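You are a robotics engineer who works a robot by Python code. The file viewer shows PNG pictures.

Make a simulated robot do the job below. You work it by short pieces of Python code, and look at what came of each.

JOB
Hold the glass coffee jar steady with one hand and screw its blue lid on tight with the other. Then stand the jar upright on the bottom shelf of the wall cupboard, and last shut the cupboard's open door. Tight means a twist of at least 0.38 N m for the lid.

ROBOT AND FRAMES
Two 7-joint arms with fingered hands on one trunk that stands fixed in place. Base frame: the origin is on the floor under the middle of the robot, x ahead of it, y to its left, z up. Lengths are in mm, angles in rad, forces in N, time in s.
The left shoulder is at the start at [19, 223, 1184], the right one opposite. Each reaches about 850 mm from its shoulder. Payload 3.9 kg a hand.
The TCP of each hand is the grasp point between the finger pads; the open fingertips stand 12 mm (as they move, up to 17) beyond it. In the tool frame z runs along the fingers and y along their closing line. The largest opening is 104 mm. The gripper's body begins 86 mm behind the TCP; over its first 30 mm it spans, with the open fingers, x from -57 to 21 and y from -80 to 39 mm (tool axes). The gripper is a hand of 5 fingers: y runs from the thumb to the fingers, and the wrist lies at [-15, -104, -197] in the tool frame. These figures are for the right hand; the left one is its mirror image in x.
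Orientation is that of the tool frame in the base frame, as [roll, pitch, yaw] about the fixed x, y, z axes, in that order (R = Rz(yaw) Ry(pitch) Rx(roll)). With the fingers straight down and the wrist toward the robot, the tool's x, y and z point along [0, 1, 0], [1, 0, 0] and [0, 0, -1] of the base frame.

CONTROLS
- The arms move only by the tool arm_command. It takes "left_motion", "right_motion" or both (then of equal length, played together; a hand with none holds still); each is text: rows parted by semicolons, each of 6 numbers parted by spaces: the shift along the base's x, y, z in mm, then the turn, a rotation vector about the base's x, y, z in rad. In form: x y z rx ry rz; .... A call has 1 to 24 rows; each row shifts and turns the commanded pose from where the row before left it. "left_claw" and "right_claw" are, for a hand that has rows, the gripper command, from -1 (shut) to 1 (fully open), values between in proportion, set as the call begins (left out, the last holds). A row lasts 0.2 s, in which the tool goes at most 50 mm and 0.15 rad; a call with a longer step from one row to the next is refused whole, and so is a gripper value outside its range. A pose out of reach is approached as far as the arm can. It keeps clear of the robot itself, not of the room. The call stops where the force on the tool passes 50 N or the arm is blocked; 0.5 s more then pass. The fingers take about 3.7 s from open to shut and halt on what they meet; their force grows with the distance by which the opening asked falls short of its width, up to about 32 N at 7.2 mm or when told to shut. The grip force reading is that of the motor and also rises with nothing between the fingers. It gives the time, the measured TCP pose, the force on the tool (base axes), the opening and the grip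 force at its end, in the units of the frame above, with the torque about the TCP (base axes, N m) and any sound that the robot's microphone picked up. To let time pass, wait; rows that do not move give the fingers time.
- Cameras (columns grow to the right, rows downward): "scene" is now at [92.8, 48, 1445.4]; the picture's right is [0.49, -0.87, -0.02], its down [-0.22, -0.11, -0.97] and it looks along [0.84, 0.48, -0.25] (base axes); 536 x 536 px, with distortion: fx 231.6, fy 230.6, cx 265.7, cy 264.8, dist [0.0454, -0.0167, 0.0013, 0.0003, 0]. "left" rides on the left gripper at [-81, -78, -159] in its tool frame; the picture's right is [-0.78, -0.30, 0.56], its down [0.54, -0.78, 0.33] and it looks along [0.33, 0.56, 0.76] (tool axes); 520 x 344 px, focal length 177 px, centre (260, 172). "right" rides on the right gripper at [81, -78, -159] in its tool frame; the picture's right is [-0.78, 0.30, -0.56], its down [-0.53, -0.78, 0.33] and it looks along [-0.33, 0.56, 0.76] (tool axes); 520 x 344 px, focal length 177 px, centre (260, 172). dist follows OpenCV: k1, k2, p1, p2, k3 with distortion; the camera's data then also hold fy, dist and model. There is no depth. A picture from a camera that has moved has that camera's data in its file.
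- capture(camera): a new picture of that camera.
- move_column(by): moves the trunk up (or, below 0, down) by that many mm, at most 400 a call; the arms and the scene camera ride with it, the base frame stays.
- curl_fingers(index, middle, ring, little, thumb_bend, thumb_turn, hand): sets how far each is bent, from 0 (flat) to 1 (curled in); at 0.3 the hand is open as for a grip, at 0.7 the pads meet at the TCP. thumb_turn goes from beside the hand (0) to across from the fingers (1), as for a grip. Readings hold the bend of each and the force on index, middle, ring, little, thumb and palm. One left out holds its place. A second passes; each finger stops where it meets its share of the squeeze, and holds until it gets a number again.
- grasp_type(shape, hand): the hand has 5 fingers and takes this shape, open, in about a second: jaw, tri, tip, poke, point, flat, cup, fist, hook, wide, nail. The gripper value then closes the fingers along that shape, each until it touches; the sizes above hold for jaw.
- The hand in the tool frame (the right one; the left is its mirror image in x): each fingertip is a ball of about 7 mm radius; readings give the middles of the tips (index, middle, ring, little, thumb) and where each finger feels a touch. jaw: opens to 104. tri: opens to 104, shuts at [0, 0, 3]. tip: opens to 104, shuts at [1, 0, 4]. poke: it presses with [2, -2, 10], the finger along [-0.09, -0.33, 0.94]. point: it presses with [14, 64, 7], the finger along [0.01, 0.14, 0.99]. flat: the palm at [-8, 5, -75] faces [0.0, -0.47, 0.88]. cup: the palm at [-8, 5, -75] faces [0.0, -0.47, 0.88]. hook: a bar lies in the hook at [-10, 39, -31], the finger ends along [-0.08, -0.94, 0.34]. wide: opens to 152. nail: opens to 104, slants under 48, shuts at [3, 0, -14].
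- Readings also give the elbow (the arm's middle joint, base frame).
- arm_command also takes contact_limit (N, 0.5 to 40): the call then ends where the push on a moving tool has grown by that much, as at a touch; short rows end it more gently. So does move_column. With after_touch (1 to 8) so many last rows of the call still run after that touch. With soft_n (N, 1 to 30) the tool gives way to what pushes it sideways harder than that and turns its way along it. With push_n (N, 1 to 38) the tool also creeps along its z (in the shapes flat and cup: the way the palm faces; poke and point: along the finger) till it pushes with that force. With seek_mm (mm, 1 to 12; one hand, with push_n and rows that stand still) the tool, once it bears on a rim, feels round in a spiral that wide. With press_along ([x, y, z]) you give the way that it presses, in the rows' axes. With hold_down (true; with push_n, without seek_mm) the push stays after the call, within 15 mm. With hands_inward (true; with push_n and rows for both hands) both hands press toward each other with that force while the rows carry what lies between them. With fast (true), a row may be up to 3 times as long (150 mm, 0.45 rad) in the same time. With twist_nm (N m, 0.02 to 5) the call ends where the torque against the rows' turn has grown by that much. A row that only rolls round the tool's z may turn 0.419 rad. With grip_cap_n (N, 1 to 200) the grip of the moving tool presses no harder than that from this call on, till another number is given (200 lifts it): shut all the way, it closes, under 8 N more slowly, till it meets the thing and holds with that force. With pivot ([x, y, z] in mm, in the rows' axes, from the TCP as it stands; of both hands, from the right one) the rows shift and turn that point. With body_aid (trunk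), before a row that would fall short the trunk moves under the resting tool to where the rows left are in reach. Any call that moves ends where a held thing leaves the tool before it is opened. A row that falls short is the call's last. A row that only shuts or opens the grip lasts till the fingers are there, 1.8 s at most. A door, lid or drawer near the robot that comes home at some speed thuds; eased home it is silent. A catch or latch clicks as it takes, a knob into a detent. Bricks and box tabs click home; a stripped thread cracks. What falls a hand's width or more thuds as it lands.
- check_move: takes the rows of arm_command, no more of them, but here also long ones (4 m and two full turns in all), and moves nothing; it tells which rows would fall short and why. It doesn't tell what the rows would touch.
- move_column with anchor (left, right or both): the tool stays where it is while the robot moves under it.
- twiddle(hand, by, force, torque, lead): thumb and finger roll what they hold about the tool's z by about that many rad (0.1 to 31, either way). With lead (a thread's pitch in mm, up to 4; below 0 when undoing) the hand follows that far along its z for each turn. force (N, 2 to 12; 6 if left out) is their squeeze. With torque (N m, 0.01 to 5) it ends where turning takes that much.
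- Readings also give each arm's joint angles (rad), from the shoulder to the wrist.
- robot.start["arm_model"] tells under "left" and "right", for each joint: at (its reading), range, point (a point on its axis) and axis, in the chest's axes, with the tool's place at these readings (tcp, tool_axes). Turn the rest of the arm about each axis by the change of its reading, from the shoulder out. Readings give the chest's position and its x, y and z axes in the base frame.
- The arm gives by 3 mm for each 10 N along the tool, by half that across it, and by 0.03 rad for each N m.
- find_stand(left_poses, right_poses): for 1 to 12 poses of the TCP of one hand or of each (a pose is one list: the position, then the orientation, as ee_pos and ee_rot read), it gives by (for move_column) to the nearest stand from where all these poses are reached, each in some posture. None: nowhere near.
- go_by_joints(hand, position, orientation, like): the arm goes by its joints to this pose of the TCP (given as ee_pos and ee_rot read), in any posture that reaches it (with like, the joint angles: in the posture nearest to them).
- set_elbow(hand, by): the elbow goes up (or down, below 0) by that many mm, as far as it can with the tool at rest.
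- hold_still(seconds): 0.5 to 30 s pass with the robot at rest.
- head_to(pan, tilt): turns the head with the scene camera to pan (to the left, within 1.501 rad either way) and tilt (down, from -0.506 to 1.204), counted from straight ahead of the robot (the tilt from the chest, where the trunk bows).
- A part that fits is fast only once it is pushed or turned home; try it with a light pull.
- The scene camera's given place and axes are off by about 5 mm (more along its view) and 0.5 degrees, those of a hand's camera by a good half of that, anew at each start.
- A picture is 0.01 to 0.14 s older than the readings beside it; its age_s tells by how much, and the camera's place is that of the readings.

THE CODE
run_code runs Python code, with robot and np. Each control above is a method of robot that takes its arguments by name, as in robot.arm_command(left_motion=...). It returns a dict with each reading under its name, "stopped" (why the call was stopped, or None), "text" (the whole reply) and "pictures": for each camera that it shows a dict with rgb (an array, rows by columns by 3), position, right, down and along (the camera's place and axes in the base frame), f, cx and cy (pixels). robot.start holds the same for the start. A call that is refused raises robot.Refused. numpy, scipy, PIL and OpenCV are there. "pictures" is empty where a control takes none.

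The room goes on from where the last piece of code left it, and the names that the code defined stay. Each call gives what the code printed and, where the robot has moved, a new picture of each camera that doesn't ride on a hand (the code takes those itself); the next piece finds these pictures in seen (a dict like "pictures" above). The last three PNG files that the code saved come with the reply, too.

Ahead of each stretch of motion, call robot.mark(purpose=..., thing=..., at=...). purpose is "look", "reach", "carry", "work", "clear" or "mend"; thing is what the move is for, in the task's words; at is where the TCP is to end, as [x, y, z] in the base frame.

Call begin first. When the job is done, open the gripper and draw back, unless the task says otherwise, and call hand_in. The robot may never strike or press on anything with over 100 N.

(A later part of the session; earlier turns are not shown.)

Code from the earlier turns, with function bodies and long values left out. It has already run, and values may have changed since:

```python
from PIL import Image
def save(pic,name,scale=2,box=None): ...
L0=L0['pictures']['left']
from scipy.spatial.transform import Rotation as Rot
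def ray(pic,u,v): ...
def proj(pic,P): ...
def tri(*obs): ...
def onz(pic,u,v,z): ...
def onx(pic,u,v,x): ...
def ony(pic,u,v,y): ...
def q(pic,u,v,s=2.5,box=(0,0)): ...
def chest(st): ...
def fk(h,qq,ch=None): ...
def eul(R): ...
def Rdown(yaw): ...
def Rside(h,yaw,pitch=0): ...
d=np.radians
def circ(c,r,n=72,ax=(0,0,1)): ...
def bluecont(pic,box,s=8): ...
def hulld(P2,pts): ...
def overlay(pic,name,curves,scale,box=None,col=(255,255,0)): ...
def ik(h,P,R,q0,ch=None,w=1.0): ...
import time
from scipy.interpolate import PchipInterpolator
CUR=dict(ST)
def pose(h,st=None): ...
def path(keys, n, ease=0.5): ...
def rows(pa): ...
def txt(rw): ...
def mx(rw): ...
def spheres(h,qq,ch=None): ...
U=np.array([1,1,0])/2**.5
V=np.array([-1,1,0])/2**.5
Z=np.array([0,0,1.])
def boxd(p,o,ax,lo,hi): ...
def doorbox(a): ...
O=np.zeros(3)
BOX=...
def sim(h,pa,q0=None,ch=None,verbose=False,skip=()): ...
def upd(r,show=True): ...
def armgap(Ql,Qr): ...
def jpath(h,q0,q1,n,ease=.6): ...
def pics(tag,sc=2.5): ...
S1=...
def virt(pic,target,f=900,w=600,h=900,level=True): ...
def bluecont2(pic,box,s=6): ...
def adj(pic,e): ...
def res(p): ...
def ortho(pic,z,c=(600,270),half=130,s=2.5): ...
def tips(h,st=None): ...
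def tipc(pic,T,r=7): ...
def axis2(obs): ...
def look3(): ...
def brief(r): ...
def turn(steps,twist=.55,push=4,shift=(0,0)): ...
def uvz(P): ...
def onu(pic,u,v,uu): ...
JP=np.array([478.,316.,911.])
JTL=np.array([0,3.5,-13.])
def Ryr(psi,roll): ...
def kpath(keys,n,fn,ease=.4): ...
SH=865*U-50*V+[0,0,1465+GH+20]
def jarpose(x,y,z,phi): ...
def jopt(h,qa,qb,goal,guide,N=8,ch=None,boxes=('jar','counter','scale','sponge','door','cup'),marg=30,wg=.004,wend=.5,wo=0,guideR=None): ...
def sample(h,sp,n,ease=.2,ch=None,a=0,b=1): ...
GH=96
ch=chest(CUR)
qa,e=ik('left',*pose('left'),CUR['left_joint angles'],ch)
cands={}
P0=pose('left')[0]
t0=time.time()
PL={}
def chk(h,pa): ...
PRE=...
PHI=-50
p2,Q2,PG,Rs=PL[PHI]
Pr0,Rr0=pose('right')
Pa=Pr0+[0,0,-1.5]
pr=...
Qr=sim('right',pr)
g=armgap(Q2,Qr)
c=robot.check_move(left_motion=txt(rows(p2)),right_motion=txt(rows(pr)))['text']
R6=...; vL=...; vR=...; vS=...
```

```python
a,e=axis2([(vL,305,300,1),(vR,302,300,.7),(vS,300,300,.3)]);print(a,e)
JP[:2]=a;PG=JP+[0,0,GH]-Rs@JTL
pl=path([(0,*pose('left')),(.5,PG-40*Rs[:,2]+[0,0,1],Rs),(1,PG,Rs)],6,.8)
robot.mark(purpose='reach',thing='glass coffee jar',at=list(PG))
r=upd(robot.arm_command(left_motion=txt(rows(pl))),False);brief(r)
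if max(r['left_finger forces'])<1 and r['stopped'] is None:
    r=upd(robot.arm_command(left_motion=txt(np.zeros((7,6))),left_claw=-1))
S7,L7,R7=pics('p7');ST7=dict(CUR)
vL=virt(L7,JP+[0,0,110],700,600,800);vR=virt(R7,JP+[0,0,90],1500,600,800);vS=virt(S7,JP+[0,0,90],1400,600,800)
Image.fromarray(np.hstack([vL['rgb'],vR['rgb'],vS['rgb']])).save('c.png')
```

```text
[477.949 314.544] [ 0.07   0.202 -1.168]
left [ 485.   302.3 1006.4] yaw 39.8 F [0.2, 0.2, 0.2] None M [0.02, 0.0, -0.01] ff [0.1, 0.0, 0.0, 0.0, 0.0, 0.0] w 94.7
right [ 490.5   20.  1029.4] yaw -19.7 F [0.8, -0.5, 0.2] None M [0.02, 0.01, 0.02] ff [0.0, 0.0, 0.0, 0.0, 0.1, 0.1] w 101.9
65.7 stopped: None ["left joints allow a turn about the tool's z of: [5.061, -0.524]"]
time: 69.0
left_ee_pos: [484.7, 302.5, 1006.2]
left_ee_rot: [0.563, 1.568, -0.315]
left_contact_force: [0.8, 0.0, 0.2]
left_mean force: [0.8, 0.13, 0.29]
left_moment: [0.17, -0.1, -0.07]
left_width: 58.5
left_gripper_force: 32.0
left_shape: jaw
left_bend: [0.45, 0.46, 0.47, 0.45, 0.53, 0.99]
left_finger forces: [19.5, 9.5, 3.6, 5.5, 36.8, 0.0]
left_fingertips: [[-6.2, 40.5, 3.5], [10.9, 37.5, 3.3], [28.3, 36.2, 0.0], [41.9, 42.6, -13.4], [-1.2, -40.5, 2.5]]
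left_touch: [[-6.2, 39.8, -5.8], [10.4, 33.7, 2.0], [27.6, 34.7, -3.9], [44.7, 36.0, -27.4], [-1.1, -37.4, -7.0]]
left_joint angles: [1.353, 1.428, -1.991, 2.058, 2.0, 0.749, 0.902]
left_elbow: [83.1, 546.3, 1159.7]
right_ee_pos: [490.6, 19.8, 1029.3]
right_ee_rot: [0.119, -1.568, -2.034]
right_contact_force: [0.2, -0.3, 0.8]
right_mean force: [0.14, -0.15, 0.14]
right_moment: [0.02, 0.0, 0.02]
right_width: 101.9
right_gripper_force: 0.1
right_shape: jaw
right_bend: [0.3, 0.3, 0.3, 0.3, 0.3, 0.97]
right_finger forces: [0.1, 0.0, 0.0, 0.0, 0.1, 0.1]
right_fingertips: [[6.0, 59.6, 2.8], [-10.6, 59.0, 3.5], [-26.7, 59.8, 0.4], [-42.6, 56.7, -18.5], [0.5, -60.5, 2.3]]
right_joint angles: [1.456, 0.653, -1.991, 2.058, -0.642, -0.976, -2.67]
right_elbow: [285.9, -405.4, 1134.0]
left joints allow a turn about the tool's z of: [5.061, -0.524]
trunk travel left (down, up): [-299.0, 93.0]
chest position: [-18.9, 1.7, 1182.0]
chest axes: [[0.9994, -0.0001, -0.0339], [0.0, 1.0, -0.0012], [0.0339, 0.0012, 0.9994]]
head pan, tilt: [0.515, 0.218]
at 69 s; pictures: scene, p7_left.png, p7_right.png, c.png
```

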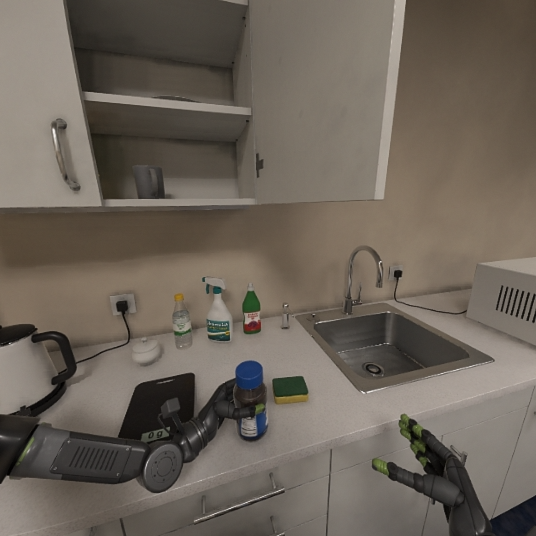

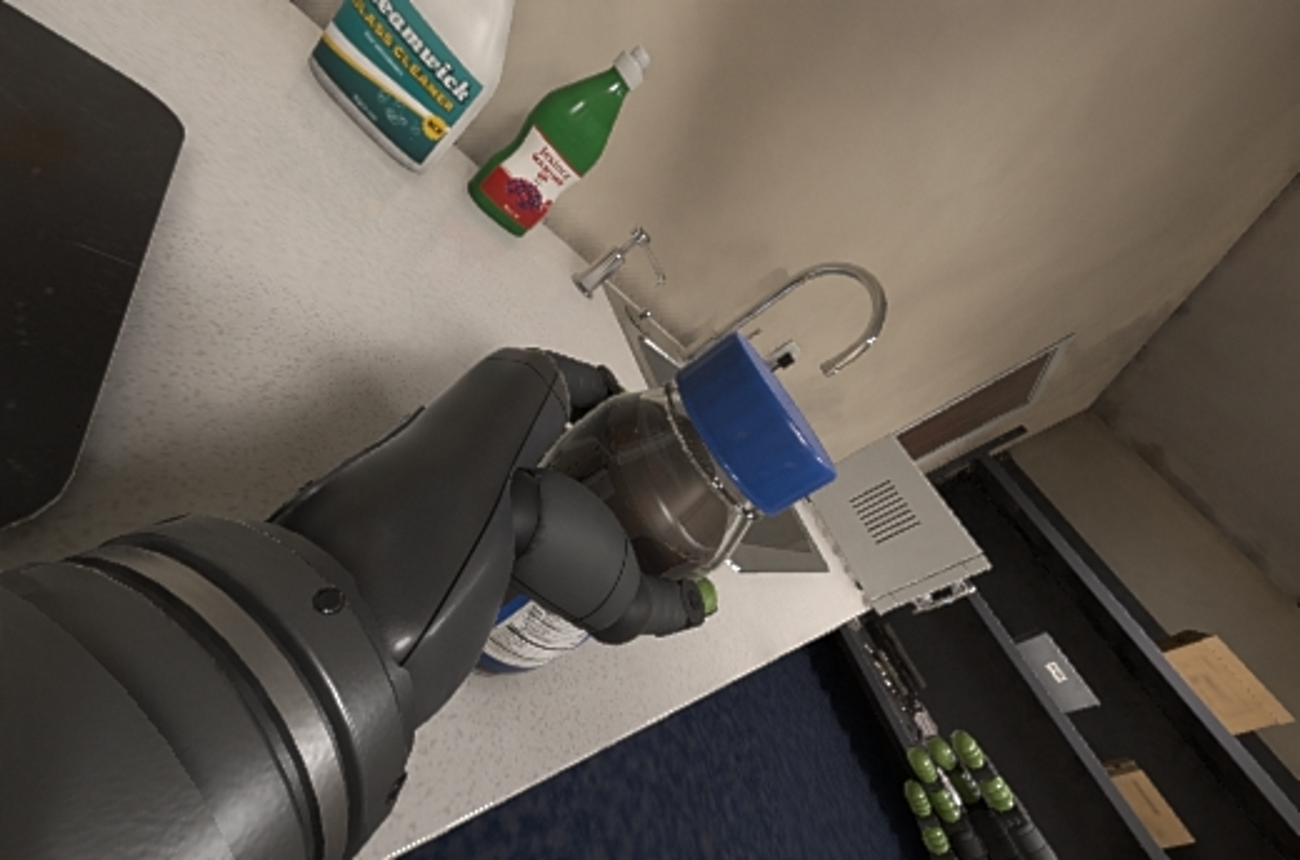

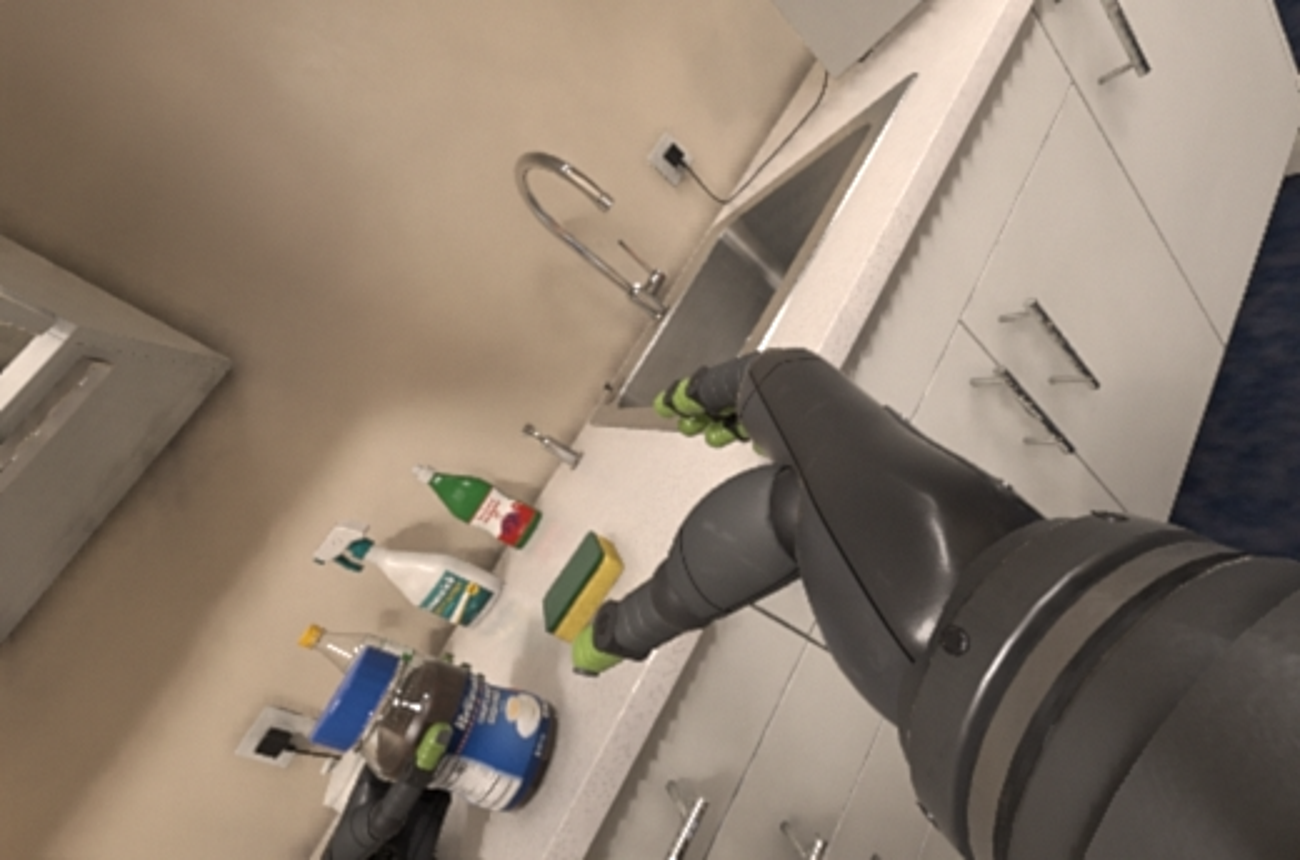

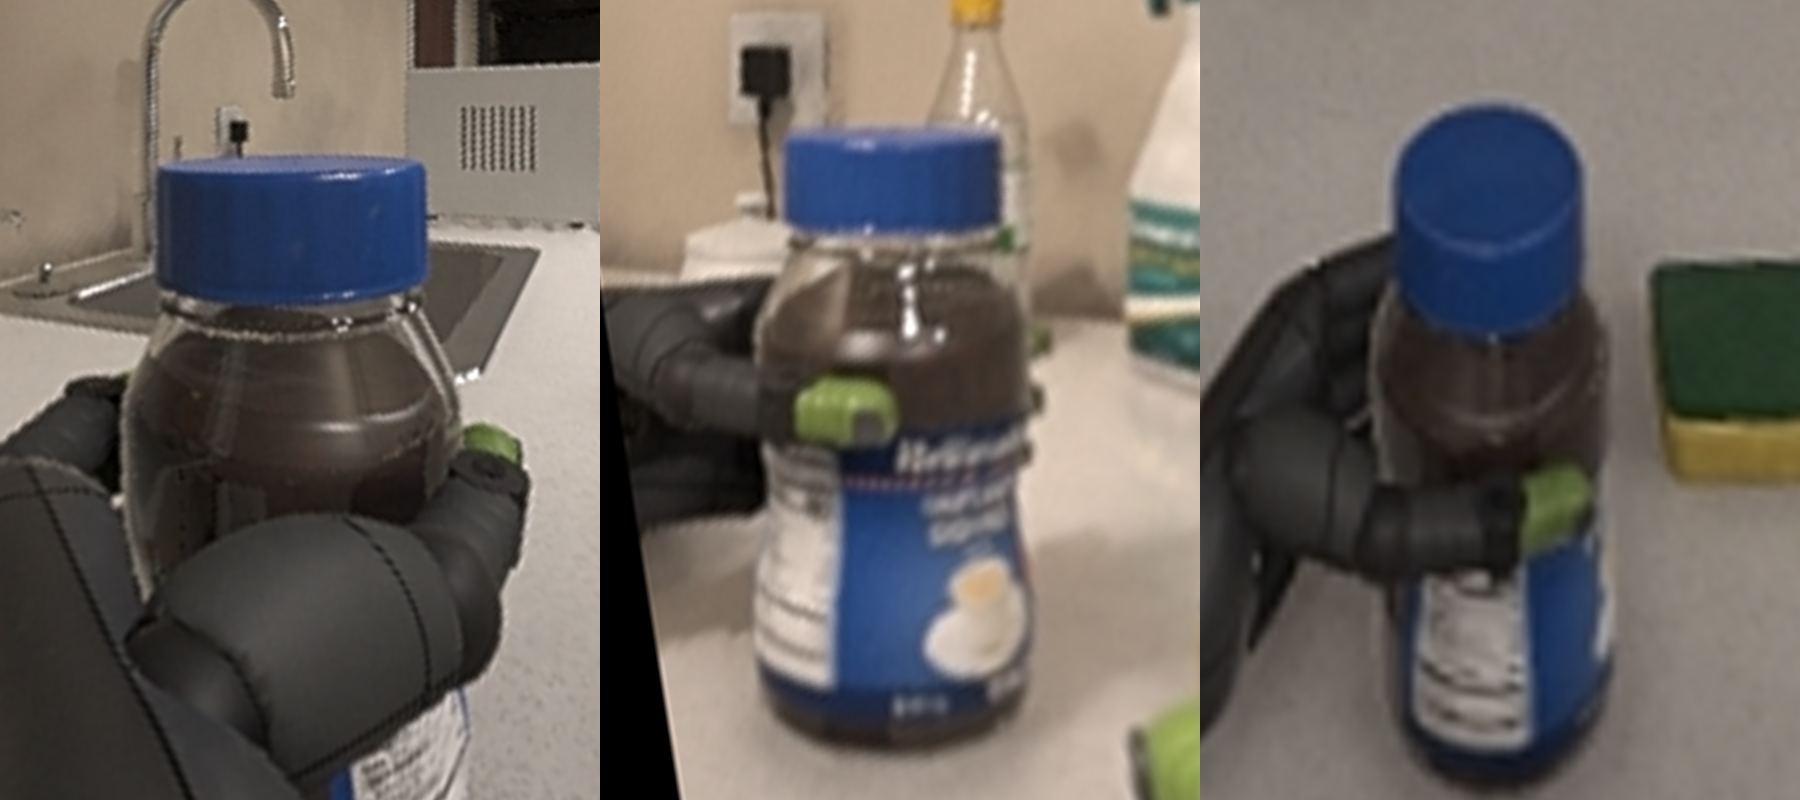

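```python
BOX.pop('jar',None);ch=chest(CUR);Pl0,Rl0=pose('left')
qg,e=ik('left',Pl0,Rl0,CUR['left_joint angles'],ch)
G=jarpose(505,445,1492,0)
LC={}
def sidefn(phi):return Rside('left',d(phi))
for ys in [(-60,-66,-48),(-58,-64,-46),(-60,-68,-50),(-58,-62,-46),(-62,-70,-52)]:
    p=kpath([(0,*Pl0,-50),(.2,488,304,1100,ys[0]),(.42,494,315,1220,ys[1]),(.68,502,360,1365,ys[2]),(1,*G[0],0)],22,sidefn,.4);p[0]=(Pl0,Rl0)
    print(ys,mx(rows(p)));Qx=sim('left',p);print(np.array(Qx)[::2,4].round(1),Qx[-1].round(2),np.abs(np.diff(Qx,axis=0)).max().round(2));LC[ys]=(p,Qx)
    print(chk('left',p+[jarpose(SH[0],SH[1],SH[2]-90,15)]))
```

```text
(-60, -66, -48) (np.float64(33.4), np.float64(0.12))
left ikerr 0.2 {'door': (109, 'th', 22), 'counter': (22, 'wrist', 0), 'sponge': (59, 'tip', 0), 'scale': (46, 'palm', 0), 'cup': (53, 'tip', 22)}
[2.  2.  1.9 1.8 0.9 0.3 0.5 0.7 0.8 0.9 0.9 0.9] [-0.01  2.34  0.46  1.74  0.92 -1.1   2.96] 0.96
every row is in reach
(-58, -64, -46) (np.float64(33.4), np.float64(0.114))
left ikerr 0.1 {'door': (109, 'th', 22), 'counter': (22, 'wrist', 0), 'sponge': (59, 'tip', 0), 'scale': (46, 'palm', 0), 'cup': (53, 'tip', 22)}
[2.  2.  2.  2.  1.7 2.  1.4 1.2 1.  0.9 0.7 0.6] [ 2.42  1.09 -1.63  1.74  0.61 -1.47  2.57] 0.59
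every row is in reach
(-60, -68, -50) (np.float64(33.4), np.float64(0.125))
left ikerr 0.2 {'door': (109, 'th', 22), 'counter': (22, 'wrist', 0), 'sponge': (59, 'tip', 0), 'scale': (46, 'palm', 0), 'cup': (53, 'tip', 22)}
[2.  2.  1.9 1.7 0.6 0.3 0.5 0.7 0.8 0.9 0.9 0.9] [-0.01  2.34  0.46  1.74  0.92 -1.1   2.96] 1.18
every row is in reach
(-58, -62, -46) (np.float64(33.4), np.float64(0.116))
left ikerr 139.7 {'door': (120, 'tip', 15), 'counter': (22, 'wrist', 0), 'sponge': (59, 'tip', 0), 'scale': (46, 'palm', 0), 'cup': (-8, 'tip', 22)}
[2.  2.  2.  2.  2.2 2.6 2.7 2.8 2.8 2.8 2.8 2.8] [ 0.16  2.53 -0.29  1.66  2.82  0.26  1.23] 0.83
left hand would fall short: row 17, 18, 19, 20, 21, 22, 23 (row 17: joint 2, 5 at its end (1 is at the shoulder); short by 10.0 mm
(-62, -70, -52) (np.float64(33.4), np.float64(0.131))
left ikerr 0.2 {'door': (109, 'th', 22), 'counter': (22, 'wrist', 0), 'sponge': (59, 'tip', 0), 'scale': (46, 'palm', 0), 'cup': (53, 'tip', 22)}
[2.  1.9 1.8 1.5 0.4 0.3 0.5 0.7 0.8 0.9 0.9 0.9] [-0.01  2.34  0.46  1.74  0.92 -1.1   2.96] 1.47
every row is in reach
at 69 s; pictures: scene
```

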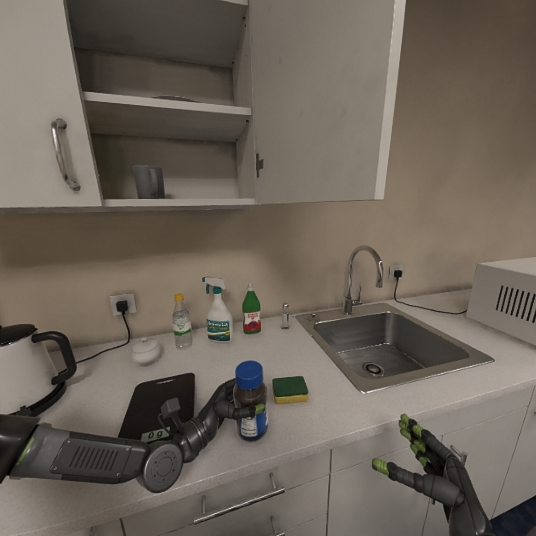

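```python
def jarclear(p,boxes=('door','cup')): return min((round(boxd(P+R@JTL-R[:,0]*dz,*BOX[b])-40),b,i) for i,(P,R) in enumerate(p) for dz in(-60,0,45) for b in boxes)
for xm,ym in ((545,315),(565,320)):
    g2=PchipInterpolator([0,.12,.35,.7,1],np.array([Pl0,Pl0+[12,0,65],[xm,ym,1180],[xm-10,ym+65,1370],G[0]]))
    qc,e=ik('left',*G,[2.3,1.1,-1.55,1.7,.6,-1.45,2.5],ch)
    sp2=jopt('left',qg,qc,G,g2,boxes=('door','cup'),wo=8,guideR=lambda s,R:R[:2,0],wend=.05,wg=.01,marg=40)
    p,Q=sample('left',sp2,22,.5);p[0]=(Pl0,Rl0)
    for (P,R),qq in list(zip(p,Q))[::2]:print(P.round(),R[:,0].round(2),round(np.degrees(np.arctan2(R[1,2],R[0,2]))),qq.round(2))
    print(mx(rows(p)),jarclear(p))
    for dl in (-3,-1.5,0,1.5):
        pp=[(P,Rot.from_rotvec(Z*d(dl)*np.sin(np.pi*i/22)).as_matrix()@R) for i,(P,R) in enumerate(p)]
        Qx=sim('left',pp);print(dl,np.array(Qx)[::2,4].round(1),Qx[-1].round(2),np.abs(np.diff(Qx,axis=0)).max().round(2),chk('left',pp+[jarpose(SH[0],SH[1],SH[2]-90,15)]));LC[xm,dl]=(pp,Qx)
```

```text
[ 485.  302. 1006.] [ 0. -0. -1.] -50 [ 1.35  1.43 -1.99  2.06  2.    0.74  0.9 ]
[ 495.  300. 1034.] [ 0.01 -0.01 -1.  ] -55 [ 1.44  1.45 -1.96  2.03  1.91  0.59  1.02]
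[ 512.  302. 1080.] [ 0.01 -0.   -1.  ] -60 [ 1.56  1.47 -1.92  1.98  1.79  0.39  1.21]
[ 530.  309. 1143.] [ 0. -0. -1.] -62 [ 1.71  1.48 -1.85  1.94  1.63  0.17  1.45]
[ 540.  324. 1216.] [-0.  0. -1.] -61 [ 1.87  1.48 -1.79  1.9   1.46 -0.04  1.72]
[ 541.  345. 1287.] [-0.  0. -1.] -55 [ 2.03  1.48 -1.73  1.89  1.29 -0.26  1.96]
[ 539.  369. 1348.] [-0.  0. -1.] -47 [ 2.16  1.45 -1.68  1.87  1.13 -0.5   2.15]
[ 537.  390. 1399.] [-0.  0. -1.] -37 [ 2.28  1.38 -1.65  1.85  0.99 -0.74  2.31]
[ 535.  409. 1436.] [-0.01  0.   -1.  ] -26 [ 2.36  1.3  -1.65  1.82  0.86 -0.97  2.42]
[ 530.  424. 1464.] [-0.01  0.   -1.  ] -16 [ 2.41  1.21 -1.65  1.79  0.76 -1.17  2.5 ]
[ 524.  435. 1481.] [-0.  0. -1.] -7 [ 2.45  1.14 -1.67  1.77  0.68 -1.34  2.55]
[ 518.  442. 1492.] [ 0.  0. -1.] 0 [ 2.47  1.09 -1.69  1.74  0.63 -1.46  2.59]
(np.float64(38.0), np.float64(0.094)) (70, 'cup', 19)
left ikerr 6.4 {'door': (102, 'tip', 14), 'counter': (22, 'wrist', 0), 'sponge': (59, 'tip', 0), 'scale': (46, 'palm', 0), 'cup': (47, 'tip', 18)}
-3 [2.  1.9 1.7 1.3 0.7 1.7 1.3 1.1 0.9 0.8 0.8 0.7] [ 2.76  1.04 -2.08  1.74  0.73 -1.36  2.71] 1.37 every row is in reach
left ikerr 0.1 {'door': (102, 'th', 16), 'counter': (22, 'wrist', 0), 'sponge': (59, 'tip', 0), 'scale': (46, 'palm', 0), 'cup': (47, 'tip', 18)}
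-1.5 [2.  1.9 1.7 1.4 0.9 1.5 1.2 1.  0.9 0.8 0.7 0.7] [ 2.67  1.06 -1.95  1.74  0.7  -1.39  2.67] 0.8 every row is in reach
left ikerr 0.0 {'door': (101, 'th', 16), 'counter': (22, 'wrist', 0), 'sponge': (59, 'tip', 0), 'scale': (46, 'palm', 0), 'cup': (47, 'tip', 18)}
0 [2.  1.9 1.8 1.6 1.5 1.3 1.1 1.  0.8 0.7 0.6 0.6] [ 2.26  1.08 -1.41  1.74  0.55 -1.52  2.5 ] 0.14 every row is in reach
left ikerr 183.1 {'door': (81, 'tip', 14), 'counter': (22, 'wrist', 0), 'sponge': (59, 'tip', 0), 'scale': (46, 'palm', 0), 'cup': (-3, 'tip', 18)}
1.5 [2.  1.9 1.8 1.8 2.4 2.8 2.8 2.8 2.8 2.8 2.8 2.8] [ 1.52  0.32  0.06  1.74  2.82  1.65 -1.63] 2.59 left hand would fall short: row 9, 10, 11, 12, 13, 14, 15, 16, 17, 18, 19, 20, 21, 22, 23 (row 9: joint 3, 5 at its end (1 is at t
[ 485.  302. 1006.] [ 0. -0. -1.] -50 [ 1.35  1.43 -1.99  2.06  2.    0.74  0.9 ]
[ 497.  299. 1033.] [ 0.01 -0.01 -1.  ] -55 [ 1.43  1.45 -1.96  2.02  1.91  0.59  1.03]
[ 517.  302. 1078.] [ 0.01 -0.   -1.  ] -60 [ 1.55  1.46 -1.91  1.96  1.79  0.39  1.22]
[ 542.  312. 1139.] [ 0. -0. -1.] -62 [ 1.69  1.45 -1.84  1.89  1.63  0.19  1.46]
[ 558.  328. 1211.] [-0.  0. -1.] -60 [ 1.83  1.44 -1.78  1.84  1.46 -0.02  1.72]
[ 562.  350. 1282.] [-0.  0. -1.] -55 [ 1.98  1.43 -1.71  1.82  1.28 -0.23  1.96]
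[ 559.  373. 1345.] [-0.  0. -1.] -47 [ 2.12  1.4  -1.66  1.81  1.12 -0.46  2.15]
[ 554.  394. 1397.] [-0.  0. -1.] -36 [ 2.23  1.35 -1.63  1.8   0.97 -0.71  2.31]
[ 547.  411. 1436.] [-0.01  0.   -1.  ] -26 [ 2.32  1.28 -1.62  1.78  0.85 -0.95  2.42]
[ 538.  425. 1463.] [-0.01  0.   -1.  ] -15 [ 2.38  1.2  -1.63  1.77  0.75 -1.16  2.5 ]
[ 527.  435. 1481.] [-0.  0. -1.] -7 [ 2.42  1.14 -1.64  1.76  0.67 -1.34  2.55]
[ 518.  442. 1492.] [ 0.  0. -1.] 0 [ 2.45  1.09 -1.66  1.74  0.62 -1.47  2.58]
(np.float64(38.0), np.float64(0.094)) (65, 'cup', 17)
left ikerr 9.1 {'door': (92, 'tip', 14), 'counter': (22, 'wrist', 0), 'sponge': (59, 'tip', 0), 'scale': (46, 'palm', 0), 'cup': (39, 'tip', 17)}
-3 [2.  1.9 1.7 1.3 0.8 0.4 1.3 1.1 0.9 0.9 0.8 0.8] [ 2.92  0.98 -2.31  1.74  0.8  -1.28  2.8 ] 1.12 every row is in reach
left ikerr 0.1 {'door': (94, 'th', 16), 'counter': (22, 'wrist', 0), 'sponge': (59, 'tip', 0), 'scale': (46, 'palm', 0), 'cup': (40, 'tip', 16)}
-1.5 [2.  1.9 1.7 1.5 1.  1.5 1.2 1.  0.9 0.8 0.8 0.8] [ 2.9   0.99 -2.27  1.74  0.79 -1.29  2.78] 0.46 every row is in reach
left ikerr 0.0 {'door': (92, 'th', 16), 'counter': (22, 'wrist', 0), 'sponge': (59, 'tip', 0), 'scale': (46, 'palm', 0), 'cup': (40, 'tip', 16)}
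0 [2.  1.9 1.8 1.6 1.5 1.3 1.1 1.  0.8 0.7 0.6 0.6] [ 2.26  1.08 -1.41  1.74  0.55 -1.52  2.5 ] 0.15 every row is in reach
left ikerr 182.9 {'door': (74, 'tip', 15), 'counter': (22, 'wrist', 0), 'sponge': (59, 'tip', 0), 'scale': (46, 'palm', 0), 'cup': (-8, 'tip', 18)}
1.5 [2.  1.9 1.8 1.8 2.3 2.8 2.8 2.8 2.8 2.8 2.8 2.8] [ 1.52  0.32  0.06  1.74  2.82  1.65 -1.63] 2.59 left hand would fall short: row 10, 11, 12, 13, 14, 15, 16, 17, 18, 19, 20, 21, 22, 23 (row 10: joint 3, 5 at its end (1 is at the
at 69 s; pictures: scene
```

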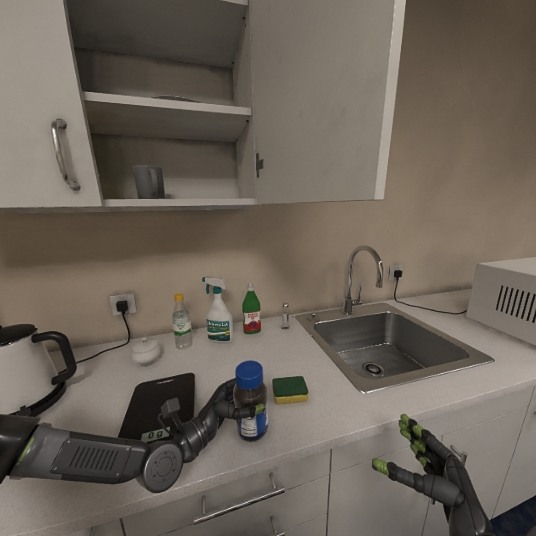

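```python
p=LC[545,0][0];pp=[(P,Rot.from_rotvec(Z*d(-1.2)*np.sin(np.pi*i/22)).as_matrix()@R) for i,(P,R) in enumerate(p)]
c=chk('left',pp);print(c)
if c.startswith('every row'):
    robot.mark(purpose='carry',thing='glass coffee jar',at=[660,577,1560])
    r=upd(robot.arm_command(left_motion=txt(rows(pp))),False);brief(r);print(r['left_joint angles'],r['trunk travel left (down, up)'])
    if r['stopped'] is None and np.linalg.norm(pose('left')[0]-G[0])<8:
        r=upd(robot.move_column(by=min(88,r['trunk travel left (down, up)'][1])))
    S8,L8,R8=pics('p8');ST8=dict(CUR)
```

```text
every row is in reach
left [ 517.9  440.7 1491.2] yaw 90.3 F [0.2, -0.4, -5.4] None M [-0.01, -0.09, 0.02] ff [18.6, 8.6, 4.5, 4.7, 36.4, 0.0] w 58.2
right [ 490.    20.7 1027.6] yaw -19.7 F [-0.2, 1.0, 0.2] None M [0.0, 0.0, 0.0] ff [0.1, 0.0, 0.0, 0.1, 0.1, 0.1] w 101.9
76.7 stopped: None ["left joints allow a turn about the tool's z of: [1.745, -1.222]"]
[1.737, 0.913, -0.667, 1.752, 0.265, -1.67, 2.185] [-299.0, 93.0]
time: 78.4
left_ee_pos: [517.9, 441.3, 1581.2]
left_ee_rot: [-0.652, 1.565, -0.648]
left_contact_force: [-0.4, -0.4, -5.0]
left_moment: [0.0, -0.08, 0.05]
left_width: 58.2
left_gripper_force: 32.3
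left_shape: jaw
left_bend: [0.44, 0.46, 0.47, 0.45, 0.53, 0.99]
left_finger forces: [18.9, 8.7, 4.8, 3.8, 35.9, 0.0]
left_fingertips: [[-5.5, 40.8, 4.0], [10.9, 37.5, 3.3], [28.3, 36.2, 0.0], [43.1, 43.1, -14.3], [0.6, -38.6, 2.4]]
left_touch: [[-5.9, 40.3, -6.5], [10.5, 34.0, 1.8], [27.2, 34.6, -3.0], [44.8, 37.9, -25.5], [0.6, -37.1, -7.1]]
left_joint angles: [1.477, 0.429, -0.044, 1.728, -0.225, -1.653, 1.642]
left_elbow: [308.7, 360.0, 1262.2]
right_ee_pos: [490.2, 20.9, 1116.8]
right_ee_rot: [-1.105, -1.569, -0.81]
right_contact_force: [-0.2, 0.3, 0.9]
right_moment: [0.02, 0.0, 0.0]
right_width: 101.9
right_gripper_force: 0.1
right_shape: jaw
right_bend: [0.3, 0.3, 0.3, 0.3, 0.3, 0.97]
right_finger forces: [0.1, 0.0, 0.0, 0.1, 0.0, 0.1]
right_fingertips: [[6.0, 59.6, 2.8], [-10.6, 59.0, 3.5], [-26.7, 59.8, 0.4], [-42.6, 56.7, -18.5], [0.5, -60.5, 2.3]]
right_joint angles: [1.197, 0.696, -1.717, 2.032, -0.628, -0.841, -2.861]
right_elbow: [254.4, -420.1, 1173.4]
trunk travel left (down, up): [-387.0, 5.0]
chest position: [-26.4, 0.3, 1271.7]
chest axes: [[1.0, 0.0, -0.0028], [0.0, 1.0, -0.0009], [0.0028, 0.0009, 1.0]]
head pan, tilt: [0.515, 0.218]
at 78 s; pictures: scene, p8_scene.png, p8_left.png, p8_right.png
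```

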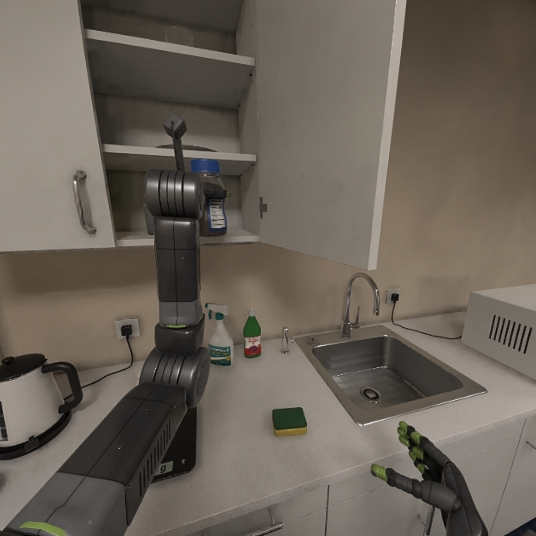

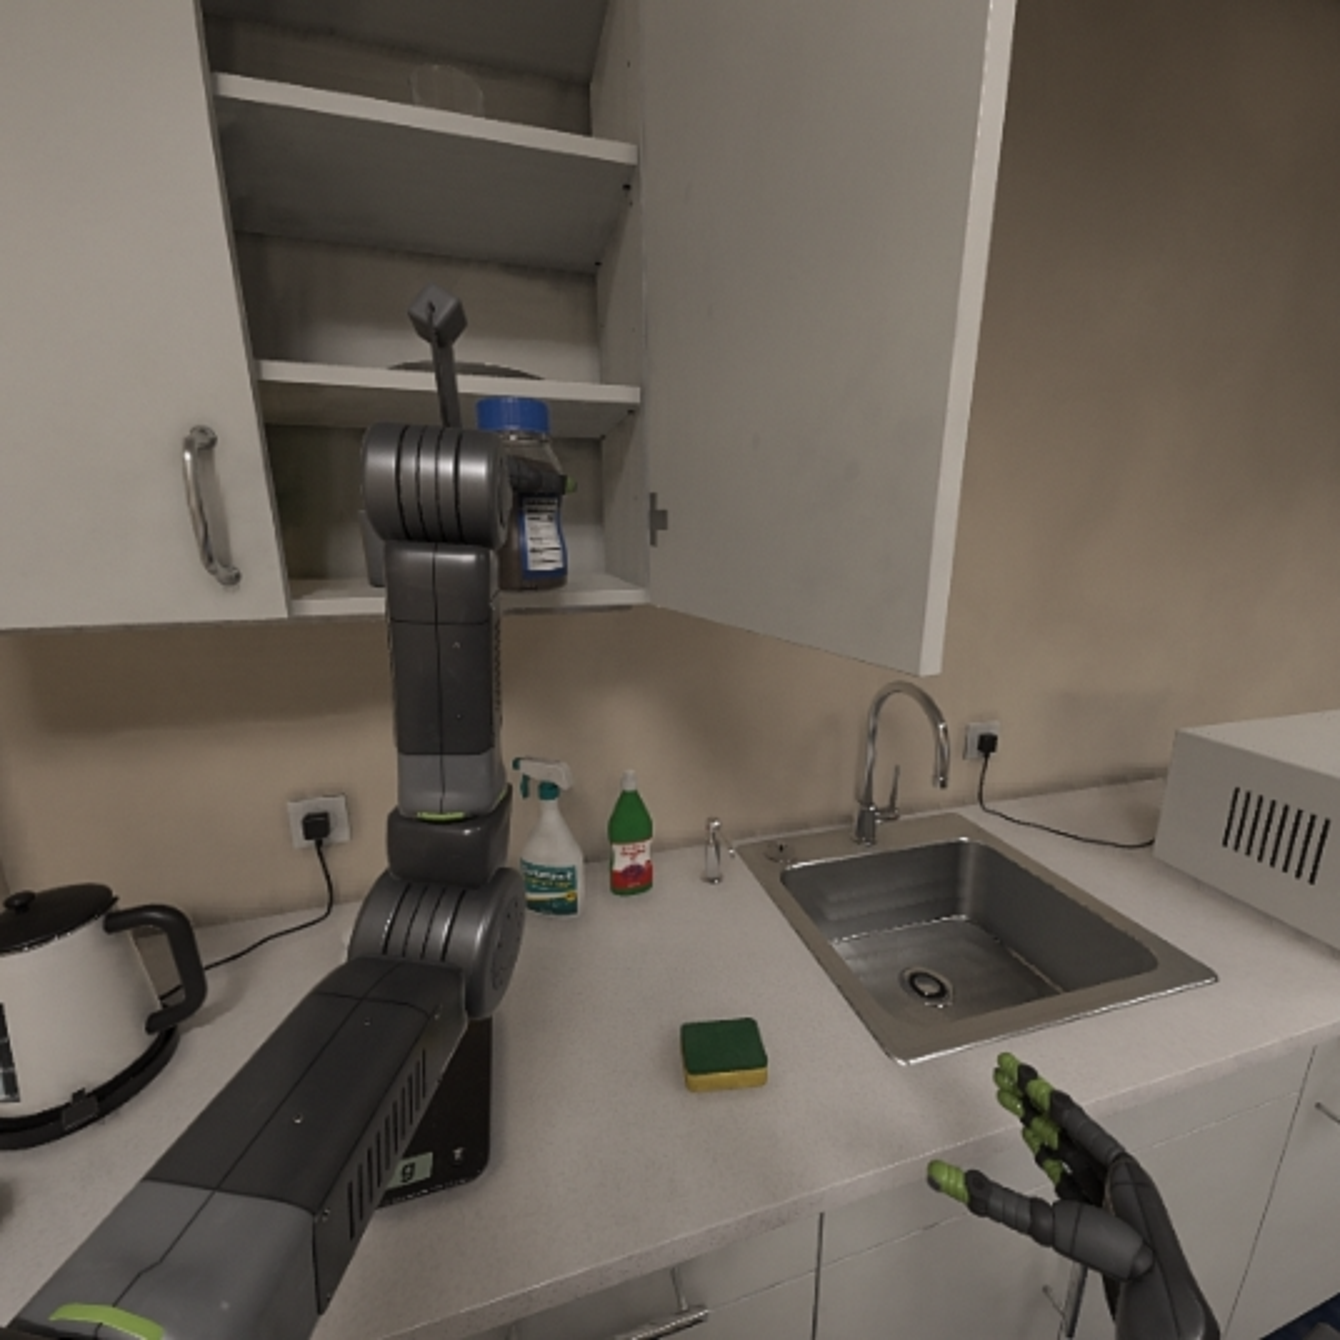

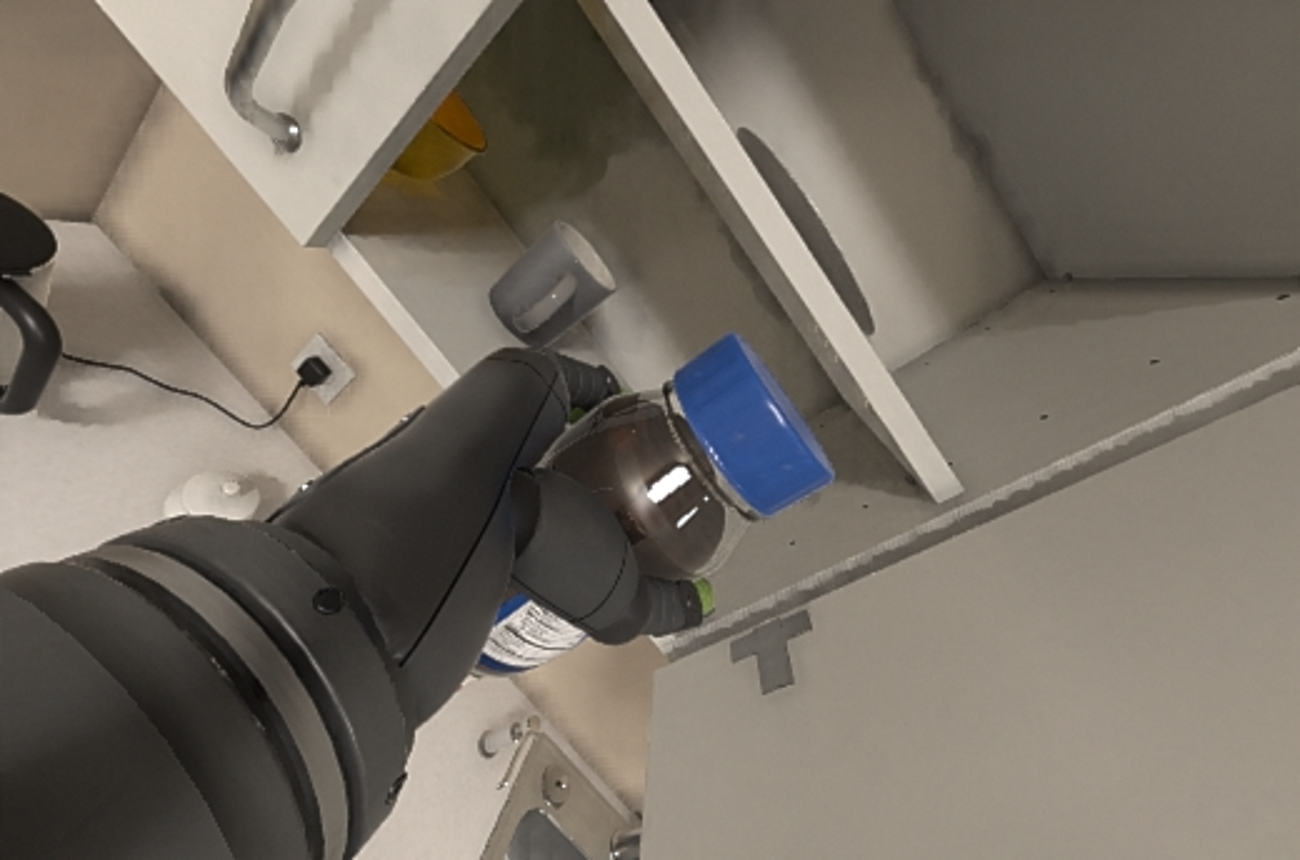

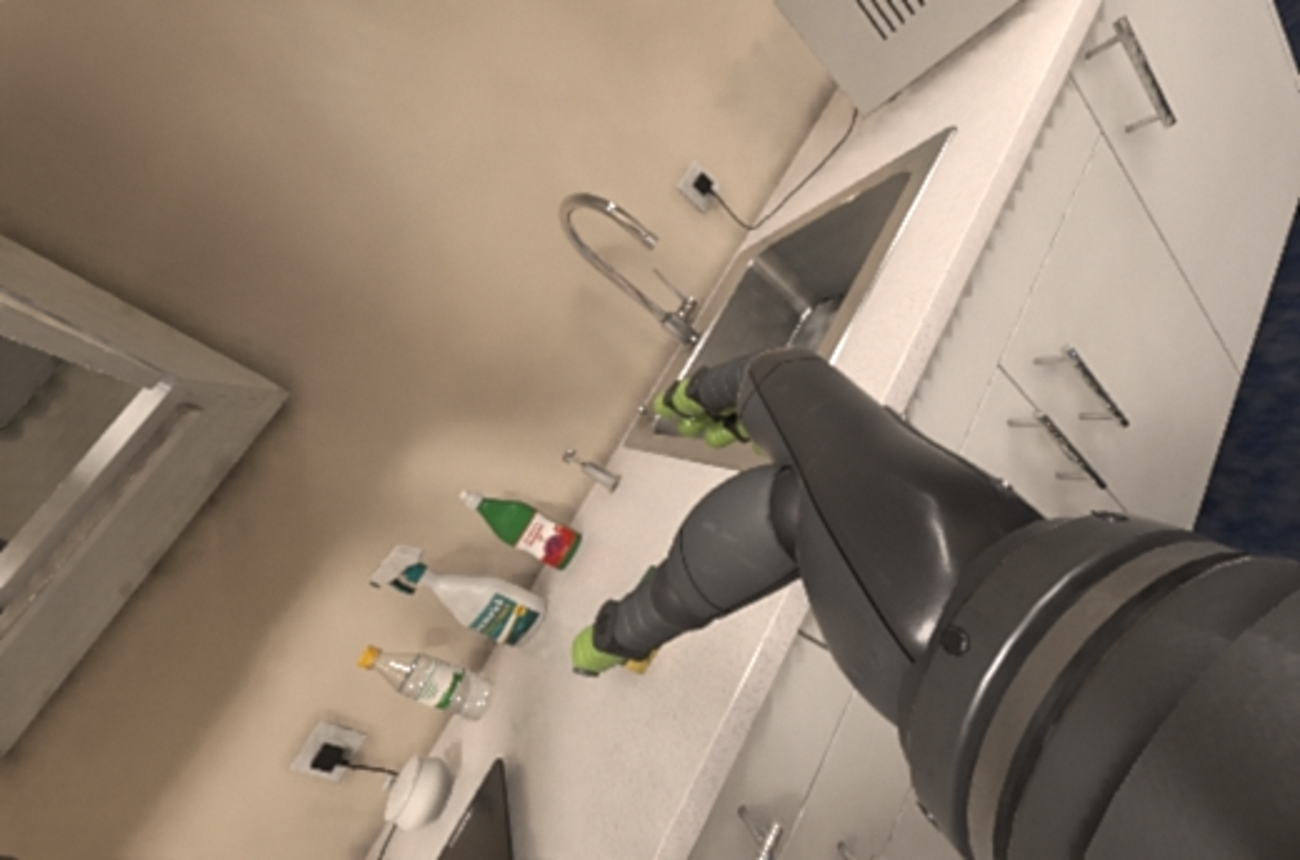

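```python
def T(nm,*o):
    P,e=tri(*o);print(nm,uvz(P),P.round(1),e);return P
T('ldoor corner',q(S1,254,517),q(S8,287,617),q(L8,303,246))
T('shelf2 right bottom',q(S1,626,289),q(S8,640,404),q(L8,939,503))
T('shelf2 right top',q(S1,627,271),q(S8,640,387),q(L8,963,490))
T('board right bottom',q(S1,637,513),q(S8,650,603),q(L0,319,368),q(R8,172,386),q(R6,72,333))
T('door tip inner',q(S1,934,503),q(S8,920,674),q(L0,1126,216))
T('door tip outer',q(S1,957,503),q(S8,941,673))
T('door hinge inner',q(S1,640,513),q(S8,653,604),q(L8,655,670))
T('mug top',q(S1,368,418),q(L8,585,256))
T('handle foot',q(S1,187,467),q(S8,228,574),q(L8,287,133))
for p in((342,233),(459,374)):print('board top',uvz(onz(*q(L8,*p),1466)))
for p in((329,248),(444,388)):print('board bot',uvz(onz(*q(L8,*p),1449)))
for p in((604,0),(770,255),(939,503)):print('shelf2 bot',uvz(onu(*q(L8,*p),800)))
for p in((291,599),(385,597),(500,594),(645,589)):print('S8 board top',uvz(onu(*q(S8,*p),783)))
for p in((490,297),(520,338)):print('mug foot',uvz(onz(*q(L8,*p),1466)))
P,R=pose('left');J=P+R@JTL;print(uvz(J),R[:,0])
vL=virt(L8,J+[0,0,15],700,600,800);vS=virt(S8,J+[0,0,-10],2000,600,800)
Image.fromarray(np.hstack([vL['rgb'],vS['rgb']])).save('c.png')
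```

```text
ldoor corner [ 780.7  195.4 1448. ] [ 413.9  690.2 1448. ] [0.8, 1.3, 1.9]
shelf2 right bottom [ 798.1 -186.7 1682.8] [ 696.3  432.3 1682.8] [1.1, 1.8, 2.7]
shelf2 right top [ 800.2 -187.8 1700.2] [ 698.6  433.  1700.2] [0.5, 0.9, 1.2]
board right bottom [ 794.1 -196.5 1449.5] [ 700.4  422.6 1449.5] [6.3, 0.8, 5.2, 4.5, 6.5]
door tip inner [ 378.6 -260.  1450.2] [ 451.5   83.8 1450.2] [1.0, 1.1, 0.3]
door tip outer [ 385.5 -280.8 1449. ] [ 471.2   74.  1449. ] [0.1, 0.1]
door hinge inner [ 772.8 -192.6 1450.4] [ 682.7  410.2 1450.4] [4.0, 1.6, 2.6]
mug top [ 927.8  106.3 1563.5] [ 580.9  731.2 1563.5] [1.5, 1.5]
handle foot [ 779.7  240.7 1493.5] [ 381.2  721.5 1493.5] [1.1, 0.9, 1.5]
board top [ 797.5  190.9 1466. ]
board top [ 799.    70.7 1466. ]
board bot [ 798.9  192.3 1449. ]
board bot [ 798.    70.2 1449. ]
shelf2 bot [ 800.   163.9 1684.2]
shelf2 bot [ 800.     3.1 1683. ]
shelf2 bot [ 800.  -189.3 1685.4]
S8 board top [ 783.   191.6 1466.4]
S8 board top [ 783.   103.3 1466.1]
S8 board top [ 783.   -16.2 1466.3]
S8 board top [ 783.  -186.9 1467.8]
mug foot [ 920.2  133.8 1466. ]
mug foot [ 916.6   86.1 1466. ]
[ 671.5  -42.5 1581.1] [ 0.005 -0.003 -1.   ]
at 78 s; pictures: c.png
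```

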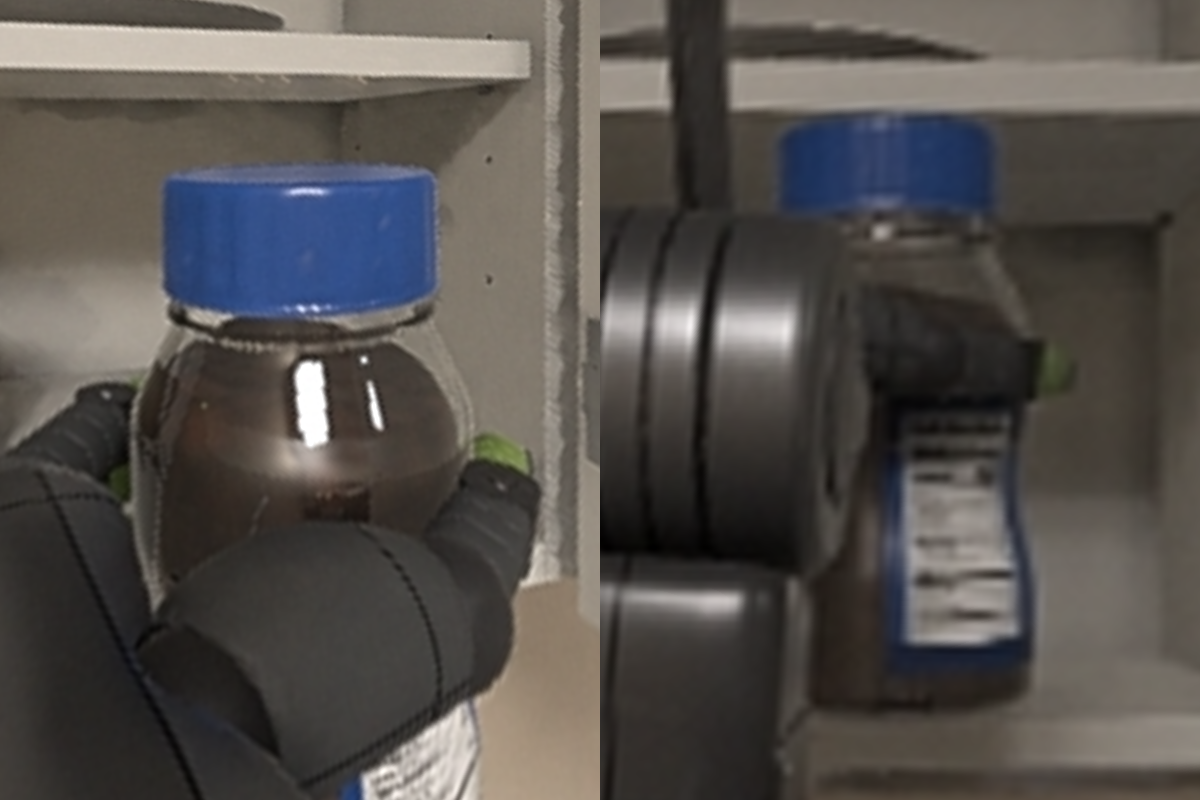

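```python
BOX.pop('cup');BOX.update(board=(O,(U,V,Z),(792,-210,1440),(1100,1000,1466)),shelf2=(O,(U,V,Z),(795,-210,1683),(1100,1000,1701)),side=(O,(U,V,Z),(785,-210,1449),(1100,-188,2200)),ldoor=(O,(U,V,Z),(777,193,1448),(798,1000,2200)),lhandle=(O,(U,V,Z),(735,230,1480),(778,252,1635)),mug=(O,(U,V,Z),(858,62,1466),(968,146,1565)))
Rsh=Rside('left',d(12));Rsh=Rot.from_rotvec(.016*Rsh[:,2]).as_matrix()@Rsh
JS=872*U-68*V+1561*Z;Psh=JS-Rsh@JTL
Pl0,Rl0=pose('left')
pl=path([(0,Pl0,Rl0),(.4,Psh-100*U+8*V+24*Z,Rside('left',d(7))),(.78,Psh-8*U+20*Z,Rsh),(1,Psh+6*Z,Rsh)],14,.6)
print(mx(rows(pl)));Qx=sim('left',pl);c=chk('left',pl+[(Psh-4*Z,Rsh)]);print(c,Qx[-1])
if c.startswith('every row'):
    robot.mark(purpose='carry',thing='glass coffee jar',at=list(Psh))
    r=upd(robot.arm_command(left_motion=txt(rows(pl))),False);brief(r)
    if r['stopped'] is None and r['left_contact_force'][2]<-3:
        rl=np.zeros((11,6));rl[:,2]=[-2,-1.5]+[-1]*9
        r=upd(robot.arm_command(left_motion=txt(rl),contact_limit=7),False);brief(r)
    S9,L9,R9=pics('p9')
```

```text
(np.float64(27.7), np.float64(0.028))
left ikerr 0.0 {'door': (61, 'th', 8), 'counter': (293, 'upper', 0), 'sponge': (351, 'upper', 0), 'scale': (292, 'upper', 0), 'board': (42, 'kn', 14), 'shelf2': (74, 'kn', 7), 'side': (51, 'th', 10), 'ldoor': (168, 'palm', 6), 'lhandle': (196, 'palm', 3), 'mug': (48, 'kn', 12)}
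every row is in reach [ 1.714  0.43  -0.178  0.74  -0.497 -0.97   1.979]
left [ 679.5  569.1 1566.9] yaw 102.0 F [0.3, -0.4, -4.3] None M [-0.02, -0.04, 0.01] ff [18.7, 8.7, 4.8, 3.7, 36.1, 0.0] w 58.2
right [ 490.3   21.1 1117.3] yaw -19.7 F [-1.1, 0.3, 0.6] None M [-0.01, -0.01, -0.01] ff [0.0, 0.0, 0.1, 0.0, 0.0, 0.1] w 101.9
81.4 stopped: None ["left joints allow a turn about the tool's z of: [2.094, -0.524]"]
left [ 678.6  569.9 1563. ] yaw 101.9 F [-0.9, -0.4, -1.9] None M [-0.03, 0.03, -0.05] ff [19.1, 8.5, 4.6, 3.5, 35.0, 0.0] w 58.9
right [ 490.2   21.1 1117.3] yaw -19.7 F [-0.9, -0.3, 0.4] None M [0.0, 0.01, -0.02] ff [0.1, 0.0, 0.0, 0.0, 0.0, 0.0] w 101.9
83.1 stopped: stopped in row 6 (left hand): the force on the tool changed by as much as was asked; the commanded pose now lies on the row's line, as far along as the tool got ["left joints allow a turn about the tool's z of: [2.094, -0.524]", "stopped in row 6 (left hand): the force on the tool changed by as much as was asked; the commanded pose now lies on the row's line, as far along as the tool got"]
at 83 s; pictures: scene, p9_scene.png, p9_left.png, p9_right.png
```

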